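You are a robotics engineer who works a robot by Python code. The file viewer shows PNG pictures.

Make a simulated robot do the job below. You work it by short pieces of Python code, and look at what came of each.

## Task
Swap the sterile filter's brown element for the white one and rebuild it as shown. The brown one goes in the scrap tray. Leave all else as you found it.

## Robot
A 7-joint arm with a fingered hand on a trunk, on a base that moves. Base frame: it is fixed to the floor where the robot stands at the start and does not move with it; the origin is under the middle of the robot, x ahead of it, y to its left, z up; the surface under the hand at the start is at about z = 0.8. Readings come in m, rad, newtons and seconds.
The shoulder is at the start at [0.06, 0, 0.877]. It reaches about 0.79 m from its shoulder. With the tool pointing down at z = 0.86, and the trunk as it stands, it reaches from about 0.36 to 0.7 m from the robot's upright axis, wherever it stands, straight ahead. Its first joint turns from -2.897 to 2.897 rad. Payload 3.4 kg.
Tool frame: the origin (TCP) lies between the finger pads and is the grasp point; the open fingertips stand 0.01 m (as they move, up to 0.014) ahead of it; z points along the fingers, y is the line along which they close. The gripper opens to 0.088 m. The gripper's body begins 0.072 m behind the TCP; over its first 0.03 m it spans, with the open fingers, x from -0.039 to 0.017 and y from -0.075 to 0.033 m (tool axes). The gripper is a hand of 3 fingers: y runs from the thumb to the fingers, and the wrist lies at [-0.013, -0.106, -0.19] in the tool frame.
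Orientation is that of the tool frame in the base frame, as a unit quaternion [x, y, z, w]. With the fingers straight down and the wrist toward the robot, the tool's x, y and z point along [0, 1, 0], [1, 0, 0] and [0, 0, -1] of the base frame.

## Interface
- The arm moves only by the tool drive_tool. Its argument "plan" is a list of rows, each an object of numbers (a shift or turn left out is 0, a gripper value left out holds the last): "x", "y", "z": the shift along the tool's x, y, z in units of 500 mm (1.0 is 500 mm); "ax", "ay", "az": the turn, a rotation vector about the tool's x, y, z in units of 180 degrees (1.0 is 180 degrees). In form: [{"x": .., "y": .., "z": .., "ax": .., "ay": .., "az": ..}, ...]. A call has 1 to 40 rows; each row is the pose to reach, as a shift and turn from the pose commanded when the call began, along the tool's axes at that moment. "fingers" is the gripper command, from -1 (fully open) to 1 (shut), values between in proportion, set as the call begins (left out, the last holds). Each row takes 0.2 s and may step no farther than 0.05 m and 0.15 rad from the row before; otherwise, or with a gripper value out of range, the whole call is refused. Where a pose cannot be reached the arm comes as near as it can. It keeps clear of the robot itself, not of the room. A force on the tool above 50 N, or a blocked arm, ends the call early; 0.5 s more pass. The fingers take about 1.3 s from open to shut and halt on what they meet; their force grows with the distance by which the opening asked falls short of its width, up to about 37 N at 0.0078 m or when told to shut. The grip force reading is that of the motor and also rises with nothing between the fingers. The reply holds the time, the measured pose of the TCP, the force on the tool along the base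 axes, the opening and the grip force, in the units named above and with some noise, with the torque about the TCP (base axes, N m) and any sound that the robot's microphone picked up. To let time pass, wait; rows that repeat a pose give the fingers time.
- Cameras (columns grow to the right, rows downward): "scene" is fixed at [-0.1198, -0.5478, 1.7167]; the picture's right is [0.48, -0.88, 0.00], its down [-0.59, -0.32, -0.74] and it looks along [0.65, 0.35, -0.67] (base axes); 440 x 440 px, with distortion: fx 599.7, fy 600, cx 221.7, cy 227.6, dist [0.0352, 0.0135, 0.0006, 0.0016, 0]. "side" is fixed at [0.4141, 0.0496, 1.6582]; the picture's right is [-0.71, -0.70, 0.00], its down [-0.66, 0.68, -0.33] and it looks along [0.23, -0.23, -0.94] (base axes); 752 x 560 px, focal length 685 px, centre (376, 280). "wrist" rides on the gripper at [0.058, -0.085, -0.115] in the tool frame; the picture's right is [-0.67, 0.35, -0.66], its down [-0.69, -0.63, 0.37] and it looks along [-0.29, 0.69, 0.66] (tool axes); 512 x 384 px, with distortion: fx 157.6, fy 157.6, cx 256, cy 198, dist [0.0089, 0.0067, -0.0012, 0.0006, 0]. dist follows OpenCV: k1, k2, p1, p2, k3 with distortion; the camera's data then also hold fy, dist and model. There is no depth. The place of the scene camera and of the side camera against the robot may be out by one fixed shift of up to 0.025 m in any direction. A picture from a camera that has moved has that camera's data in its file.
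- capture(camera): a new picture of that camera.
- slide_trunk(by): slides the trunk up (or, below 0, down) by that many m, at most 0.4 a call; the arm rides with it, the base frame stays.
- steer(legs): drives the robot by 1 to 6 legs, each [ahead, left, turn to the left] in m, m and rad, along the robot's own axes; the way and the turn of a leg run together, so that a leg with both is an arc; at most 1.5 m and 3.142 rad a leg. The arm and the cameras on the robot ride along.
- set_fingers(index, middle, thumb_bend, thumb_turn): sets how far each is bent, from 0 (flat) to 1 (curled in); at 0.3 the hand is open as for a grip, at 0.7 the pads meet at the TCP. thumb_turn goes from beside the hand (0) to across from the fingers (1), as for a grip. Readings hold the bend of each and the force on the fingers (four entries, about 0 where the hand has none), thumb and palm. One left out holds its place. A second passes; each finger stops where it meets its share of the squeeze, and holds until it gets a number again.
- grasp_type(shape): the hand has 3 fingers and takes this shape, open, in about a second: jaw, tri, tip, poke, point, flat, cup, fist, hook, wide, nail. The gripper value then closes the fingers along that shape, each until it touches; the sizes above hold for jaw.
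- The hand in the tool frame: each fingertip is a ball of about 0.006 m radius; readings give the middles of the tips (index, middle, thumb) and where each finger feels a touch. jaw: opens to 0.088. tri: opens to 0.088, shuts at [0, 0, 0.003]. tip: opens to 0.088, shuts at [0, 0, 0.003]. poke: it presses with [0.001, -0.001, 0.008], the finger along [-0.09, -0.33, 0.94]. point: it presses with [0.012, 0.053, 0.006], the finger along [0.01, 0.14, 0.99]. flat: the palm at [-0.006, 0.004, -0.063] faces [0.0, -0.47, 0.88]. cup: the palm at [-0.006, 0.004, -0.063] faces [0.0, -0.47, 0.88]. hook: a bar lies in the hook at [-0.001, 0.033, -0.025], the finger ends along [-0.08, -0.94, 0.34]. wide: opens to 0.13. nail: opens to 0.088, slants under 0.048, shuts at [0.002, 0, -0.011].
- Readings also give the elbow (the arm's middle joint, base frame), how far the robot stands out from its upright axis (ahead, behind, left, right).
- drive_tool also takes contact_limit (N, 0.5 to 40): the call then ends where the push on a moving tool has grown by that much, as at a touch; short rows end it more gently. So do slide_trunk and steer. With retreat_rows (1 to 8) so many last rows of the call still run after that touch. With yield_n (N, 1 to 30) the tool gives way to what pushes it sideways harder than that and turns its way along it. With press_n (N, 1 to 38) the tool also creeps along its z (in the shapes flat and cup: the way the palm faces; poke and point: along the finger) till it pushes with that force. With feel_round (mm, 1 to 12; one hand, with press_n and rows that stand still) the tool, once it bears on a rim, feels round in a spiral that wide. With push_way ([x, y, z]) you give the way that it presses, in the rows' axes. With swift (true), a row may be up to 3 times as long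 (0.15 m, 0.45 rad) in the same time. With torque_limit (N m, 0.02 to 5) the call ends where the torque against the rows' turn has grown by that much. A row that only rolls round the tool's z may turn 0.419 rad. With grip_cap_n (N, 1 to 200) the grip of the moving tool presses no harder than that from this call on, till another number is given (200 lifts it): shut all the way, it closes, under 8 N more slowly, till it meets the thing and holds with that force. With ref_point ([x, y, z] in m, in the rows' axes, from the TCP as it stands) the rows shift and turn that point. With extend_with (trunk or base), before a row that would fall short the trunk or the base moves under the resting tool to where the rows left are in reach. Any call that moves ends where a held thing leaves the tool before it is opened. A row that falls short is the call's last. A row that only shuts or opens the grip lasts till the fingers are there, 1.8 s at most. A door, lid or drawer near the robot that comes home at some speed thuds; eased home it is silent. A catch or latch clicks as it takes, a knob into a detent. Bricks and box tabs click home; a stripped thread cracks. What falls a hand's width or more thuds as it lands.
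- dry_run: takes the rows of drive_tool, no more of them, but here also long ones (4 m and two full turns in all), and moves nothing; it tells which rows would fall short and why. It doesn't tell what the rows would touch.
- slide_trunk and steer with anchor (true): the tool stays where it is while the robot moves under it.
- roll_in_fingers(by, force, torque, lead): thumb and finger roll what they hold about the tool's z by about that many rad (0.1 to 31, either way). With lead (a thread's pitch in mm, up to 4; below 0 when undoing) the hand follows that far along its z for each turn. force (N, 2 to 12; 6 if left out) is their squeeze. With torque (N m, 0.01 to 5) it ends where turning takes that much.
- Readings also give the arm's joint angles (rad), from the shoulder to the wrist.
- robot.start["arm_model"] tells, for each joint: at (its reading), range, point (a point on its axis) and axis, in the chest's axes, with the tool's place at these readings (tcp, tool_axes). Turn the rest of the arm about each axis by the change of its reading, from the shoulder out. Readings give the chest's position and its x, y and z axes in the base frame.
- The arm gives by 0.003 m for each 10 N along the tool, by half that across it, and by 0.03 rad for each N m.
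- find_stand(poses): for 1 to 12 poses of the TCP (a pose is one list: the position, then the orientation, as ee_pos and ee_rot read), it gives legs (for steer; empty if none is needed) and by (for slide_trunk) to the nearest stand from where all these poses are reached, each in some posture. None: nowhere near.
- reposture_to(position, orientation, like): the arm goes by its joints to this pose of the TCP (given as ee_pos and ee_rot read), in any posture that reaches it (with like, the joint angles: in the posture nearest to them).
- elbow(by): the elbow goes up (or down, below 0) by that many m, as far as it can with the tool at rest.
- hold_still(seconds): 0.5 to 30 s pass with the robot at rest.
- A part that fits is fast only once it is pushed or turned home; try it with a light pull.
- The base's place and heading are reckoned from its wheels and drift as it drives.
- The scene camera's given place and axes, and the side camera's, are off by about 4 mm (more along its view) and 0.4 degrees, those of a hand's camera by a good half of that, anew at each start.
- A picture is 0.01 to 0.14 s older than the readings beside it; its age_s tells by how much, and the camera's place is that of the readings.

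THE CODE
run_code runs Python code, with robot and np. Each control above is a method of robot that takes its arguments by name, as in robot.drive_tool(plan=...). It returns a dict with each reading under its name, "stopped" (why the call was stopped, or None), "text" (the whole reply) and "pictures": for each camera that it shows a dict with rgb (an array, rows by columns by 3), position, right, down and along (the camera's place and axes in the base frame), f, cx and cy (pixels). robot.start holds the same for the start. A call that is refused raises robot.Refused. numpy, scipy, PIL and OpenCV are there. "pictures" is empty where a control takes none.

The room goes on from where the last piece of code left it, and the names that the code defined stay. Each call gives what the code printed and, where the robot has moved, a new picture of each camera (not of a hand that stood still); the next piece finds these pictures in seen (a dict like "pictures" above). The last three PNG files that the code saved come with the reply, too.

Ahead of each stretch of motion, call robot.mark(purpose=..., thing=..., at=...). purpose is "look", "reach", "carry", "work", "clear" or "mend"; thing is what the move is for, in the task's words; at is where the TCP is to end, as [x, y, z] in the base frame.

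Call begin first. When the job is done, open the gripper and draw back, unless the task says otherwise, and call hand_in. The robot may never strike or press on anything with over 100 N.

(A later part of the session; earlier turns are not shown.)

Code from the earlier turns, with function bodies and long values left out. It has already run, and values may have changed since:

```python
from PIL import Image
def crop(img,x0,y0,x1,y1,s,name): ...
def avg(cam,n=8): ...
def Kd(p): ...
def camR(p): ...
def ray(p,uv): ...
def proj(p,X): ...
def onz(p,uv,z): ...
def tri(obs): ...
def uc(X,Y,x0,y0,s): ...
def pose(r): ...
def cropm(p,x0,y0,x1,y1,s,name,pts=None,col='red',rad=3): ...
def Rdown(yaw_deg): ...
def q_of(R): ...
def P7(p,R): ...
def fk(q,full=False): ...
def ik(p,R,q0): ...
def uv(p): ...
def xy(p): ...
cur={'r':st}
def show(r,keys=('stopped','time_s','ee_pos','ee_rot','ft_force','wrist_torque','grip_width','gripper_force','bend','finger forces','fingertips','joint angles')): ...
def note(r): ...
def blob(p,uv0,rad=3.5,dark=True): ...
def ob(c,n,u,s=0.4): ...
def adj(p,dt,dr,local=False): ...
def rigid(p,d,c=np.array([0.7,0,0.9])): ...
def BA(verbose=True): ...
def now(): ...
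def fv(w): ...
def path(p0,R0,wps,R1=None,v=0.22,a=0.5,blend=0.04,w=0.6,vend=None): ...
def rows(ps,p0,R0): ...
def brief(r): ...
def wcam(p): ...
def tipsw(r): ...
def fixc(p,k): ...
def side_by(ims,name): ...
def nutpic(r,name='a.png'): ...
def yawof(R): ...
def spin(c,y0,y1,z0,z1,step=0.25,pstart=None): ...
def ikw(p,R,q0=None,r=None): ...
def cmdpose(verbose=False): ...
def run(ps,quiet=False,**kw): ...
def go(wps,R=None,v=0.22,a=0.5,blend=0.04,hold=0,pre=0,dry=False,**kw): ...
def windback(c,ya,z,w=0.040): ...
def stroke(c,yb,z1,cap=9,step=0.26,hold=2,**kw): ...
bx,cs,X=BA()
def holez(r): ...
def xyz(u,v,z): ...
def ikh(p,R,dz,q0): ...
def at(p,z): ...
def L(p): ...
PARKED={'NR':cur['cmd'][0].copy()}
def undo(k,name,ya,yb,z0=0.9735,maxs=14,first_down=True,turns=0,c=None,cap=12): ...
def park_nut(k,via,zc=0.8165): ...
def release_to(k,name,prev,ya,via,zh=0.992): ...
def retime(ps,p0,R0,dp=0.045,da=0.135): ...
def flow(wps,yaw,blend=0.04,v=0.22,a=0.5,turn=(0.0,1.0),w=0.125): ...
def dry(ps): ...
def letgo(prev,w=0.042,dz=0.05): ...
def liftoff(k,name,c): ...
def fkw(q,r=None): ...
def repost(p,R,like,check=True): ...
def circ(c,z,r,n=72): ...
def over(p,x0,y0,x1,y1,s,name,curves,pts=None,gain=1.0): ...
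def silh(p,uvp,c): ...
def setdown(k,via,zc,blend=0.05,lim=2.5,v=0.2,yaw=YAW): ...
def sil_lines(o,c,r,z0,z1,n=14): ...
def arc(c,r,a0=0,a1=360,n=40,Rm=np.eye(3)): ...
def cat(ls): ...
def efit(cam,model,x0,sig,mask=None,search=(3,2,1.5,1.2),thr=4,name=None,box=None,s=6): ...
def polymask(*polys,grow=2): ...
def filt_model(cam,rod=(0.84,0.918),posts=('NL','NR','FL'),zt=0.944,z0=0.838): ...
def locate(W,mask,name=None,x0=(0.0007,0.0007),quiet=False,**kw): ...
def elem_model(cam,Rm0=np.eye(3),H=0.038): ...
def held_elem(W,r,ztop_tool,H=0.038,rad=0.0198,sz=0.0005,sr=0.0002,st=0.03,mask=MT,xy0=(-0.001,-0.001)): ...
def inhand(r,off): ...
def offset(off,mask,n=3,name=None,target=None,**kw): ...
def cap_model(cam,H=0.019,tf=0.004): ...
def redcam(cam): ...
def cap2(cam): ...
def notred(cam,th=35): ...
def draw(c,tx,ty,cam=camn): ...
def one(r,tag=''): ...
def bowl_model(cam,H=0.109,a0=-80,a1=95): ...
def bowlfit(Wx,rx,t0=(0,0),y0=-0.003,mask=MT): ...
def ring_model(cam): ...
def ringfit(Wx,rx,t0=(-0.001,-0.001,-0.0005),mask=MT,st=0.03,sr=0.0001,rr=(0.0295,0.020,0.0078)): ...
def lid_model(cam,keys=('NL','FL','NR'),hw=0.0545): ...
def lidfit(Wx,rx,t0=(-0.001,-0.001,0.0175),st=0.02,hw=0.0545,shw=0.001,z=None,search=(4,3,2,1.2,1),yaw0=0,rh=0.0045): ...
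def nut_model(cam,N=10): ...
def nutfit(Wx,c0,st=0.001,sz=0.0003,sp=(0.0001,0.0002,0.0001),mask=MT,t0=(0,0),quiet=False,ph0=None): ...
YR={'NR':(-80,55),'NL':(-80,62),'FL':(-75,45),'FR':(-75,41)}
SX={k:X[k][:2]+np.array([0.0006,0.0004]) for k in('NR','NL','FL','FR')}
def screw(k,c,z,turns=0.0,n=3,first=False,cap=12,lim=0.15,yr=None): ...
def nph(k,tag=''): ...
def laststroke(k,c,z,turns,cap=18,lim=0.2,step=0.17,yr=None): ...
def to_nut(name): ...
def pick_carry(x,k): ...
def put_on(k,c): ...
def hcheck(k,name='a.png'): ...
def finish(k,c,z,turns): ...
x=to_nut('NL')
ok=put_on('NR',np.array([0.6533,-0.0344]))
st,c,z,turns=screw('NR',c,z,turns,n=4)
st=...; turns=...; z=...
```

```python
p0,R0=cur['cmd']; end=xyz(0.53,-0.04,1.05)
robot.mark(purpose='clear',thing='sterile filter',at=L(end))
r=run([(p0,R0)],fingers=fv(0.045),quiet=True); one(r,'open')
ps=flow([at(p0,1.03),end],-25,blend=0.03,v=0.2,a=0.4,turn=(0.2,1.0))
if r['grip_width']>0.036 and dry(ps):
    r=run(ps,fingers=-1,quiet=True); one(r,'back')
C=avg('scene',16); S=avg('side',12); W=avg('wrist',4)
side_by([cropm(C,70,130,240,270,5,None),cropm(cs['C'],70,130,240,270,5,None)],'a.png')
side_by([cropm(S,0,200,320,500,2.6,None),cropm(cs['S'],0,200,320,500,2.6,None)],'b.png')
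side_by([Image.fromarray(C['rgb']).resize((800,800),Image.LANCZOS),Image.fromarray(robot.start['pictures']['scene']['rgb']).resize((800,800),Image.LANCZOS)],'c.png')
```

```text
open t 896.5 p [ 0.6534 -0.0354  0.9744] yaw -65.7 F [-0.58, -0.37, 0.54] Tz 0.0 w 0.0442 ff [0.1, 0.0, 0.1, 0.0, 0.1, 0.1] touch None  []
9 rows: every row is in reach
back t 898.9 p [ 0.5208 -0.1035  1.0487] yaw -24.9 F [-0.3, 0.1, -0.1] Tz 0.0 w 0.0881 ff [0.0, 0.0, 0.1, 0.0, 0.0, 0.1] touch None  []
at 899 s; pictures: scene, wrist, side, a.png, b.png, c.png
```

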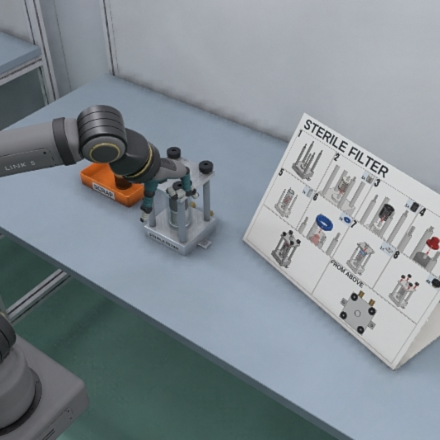

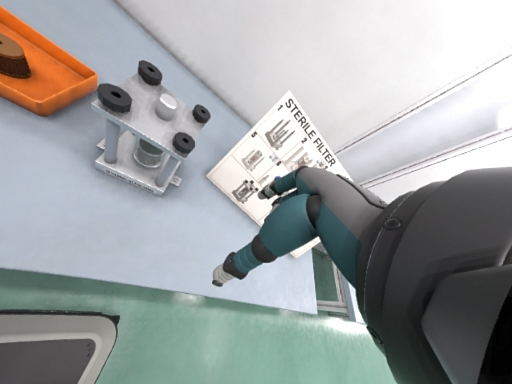

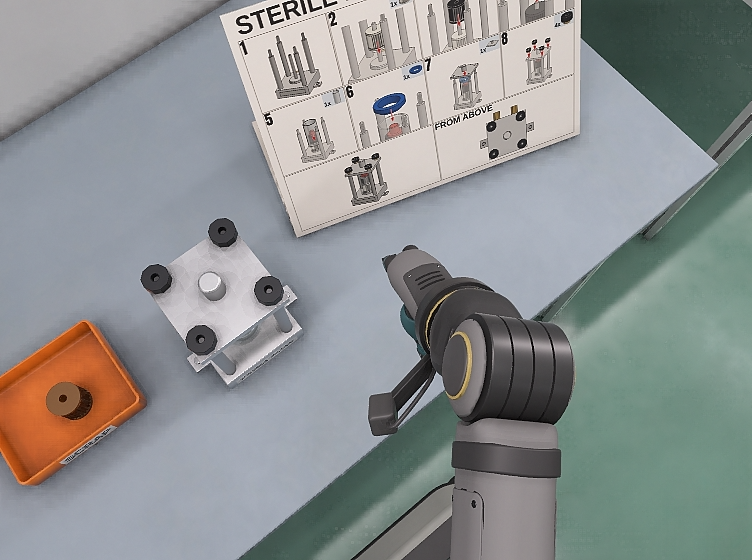

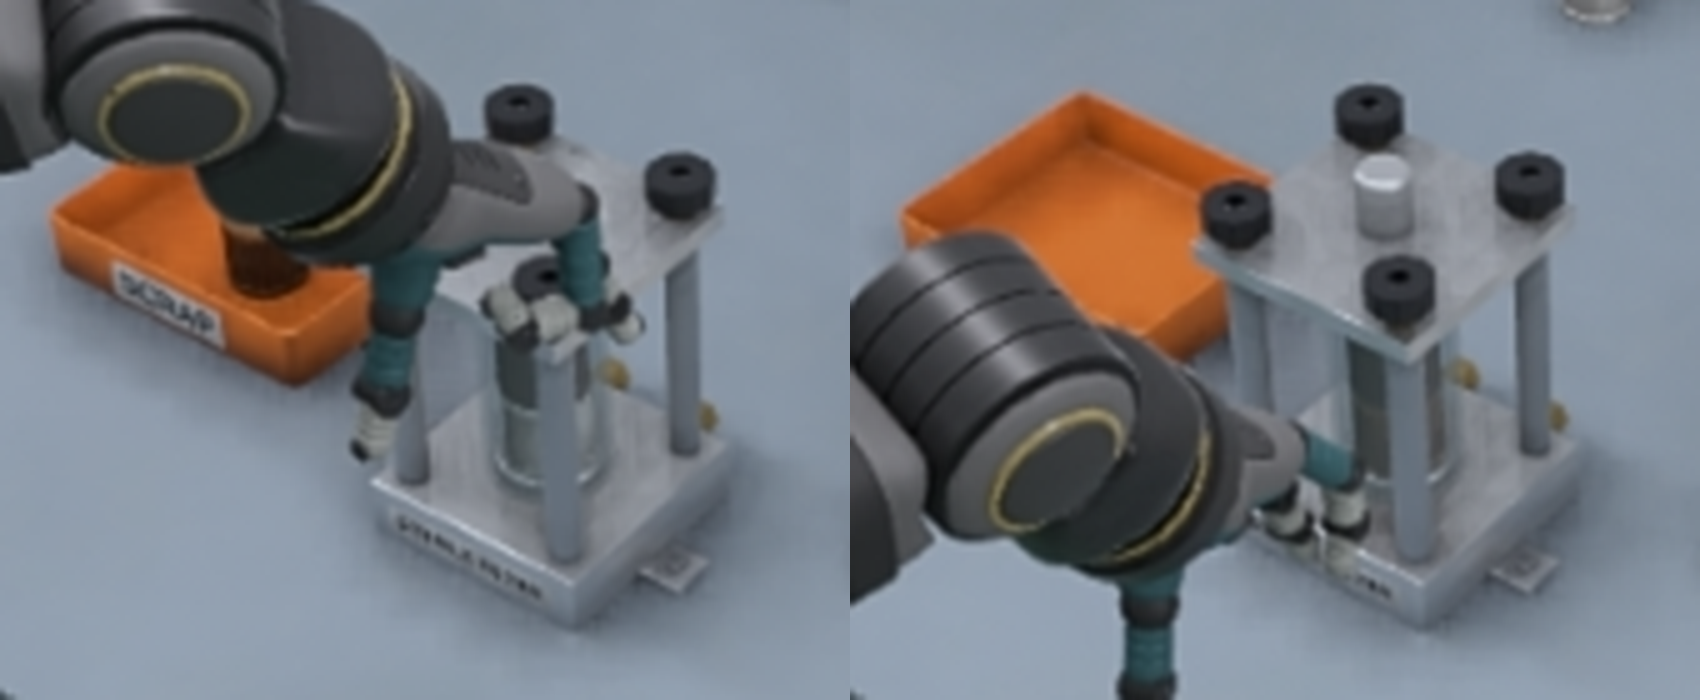

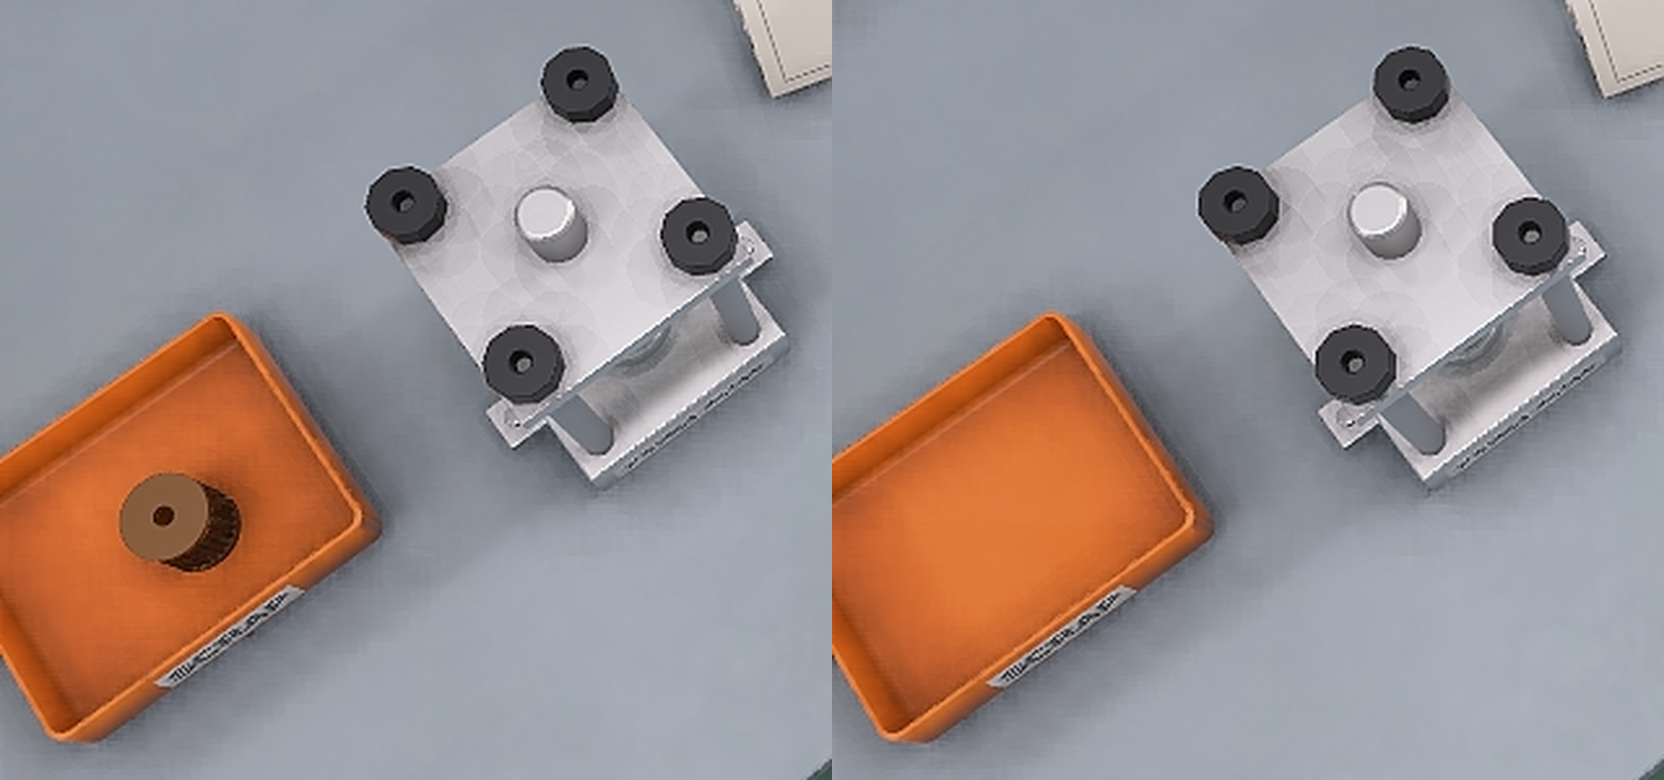

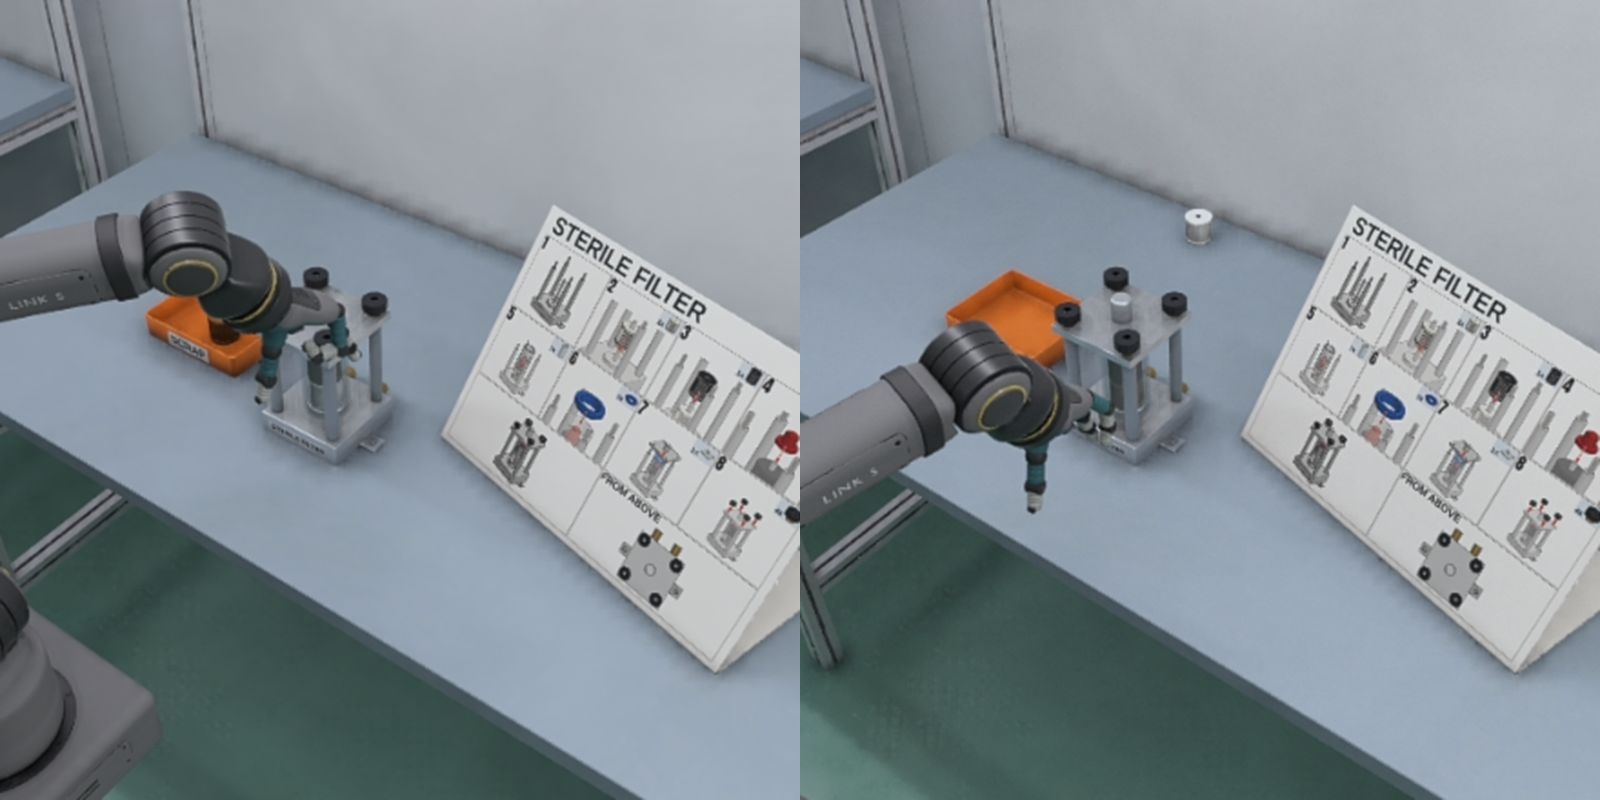

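Request:
hand_in()

```text
Handed in.
```

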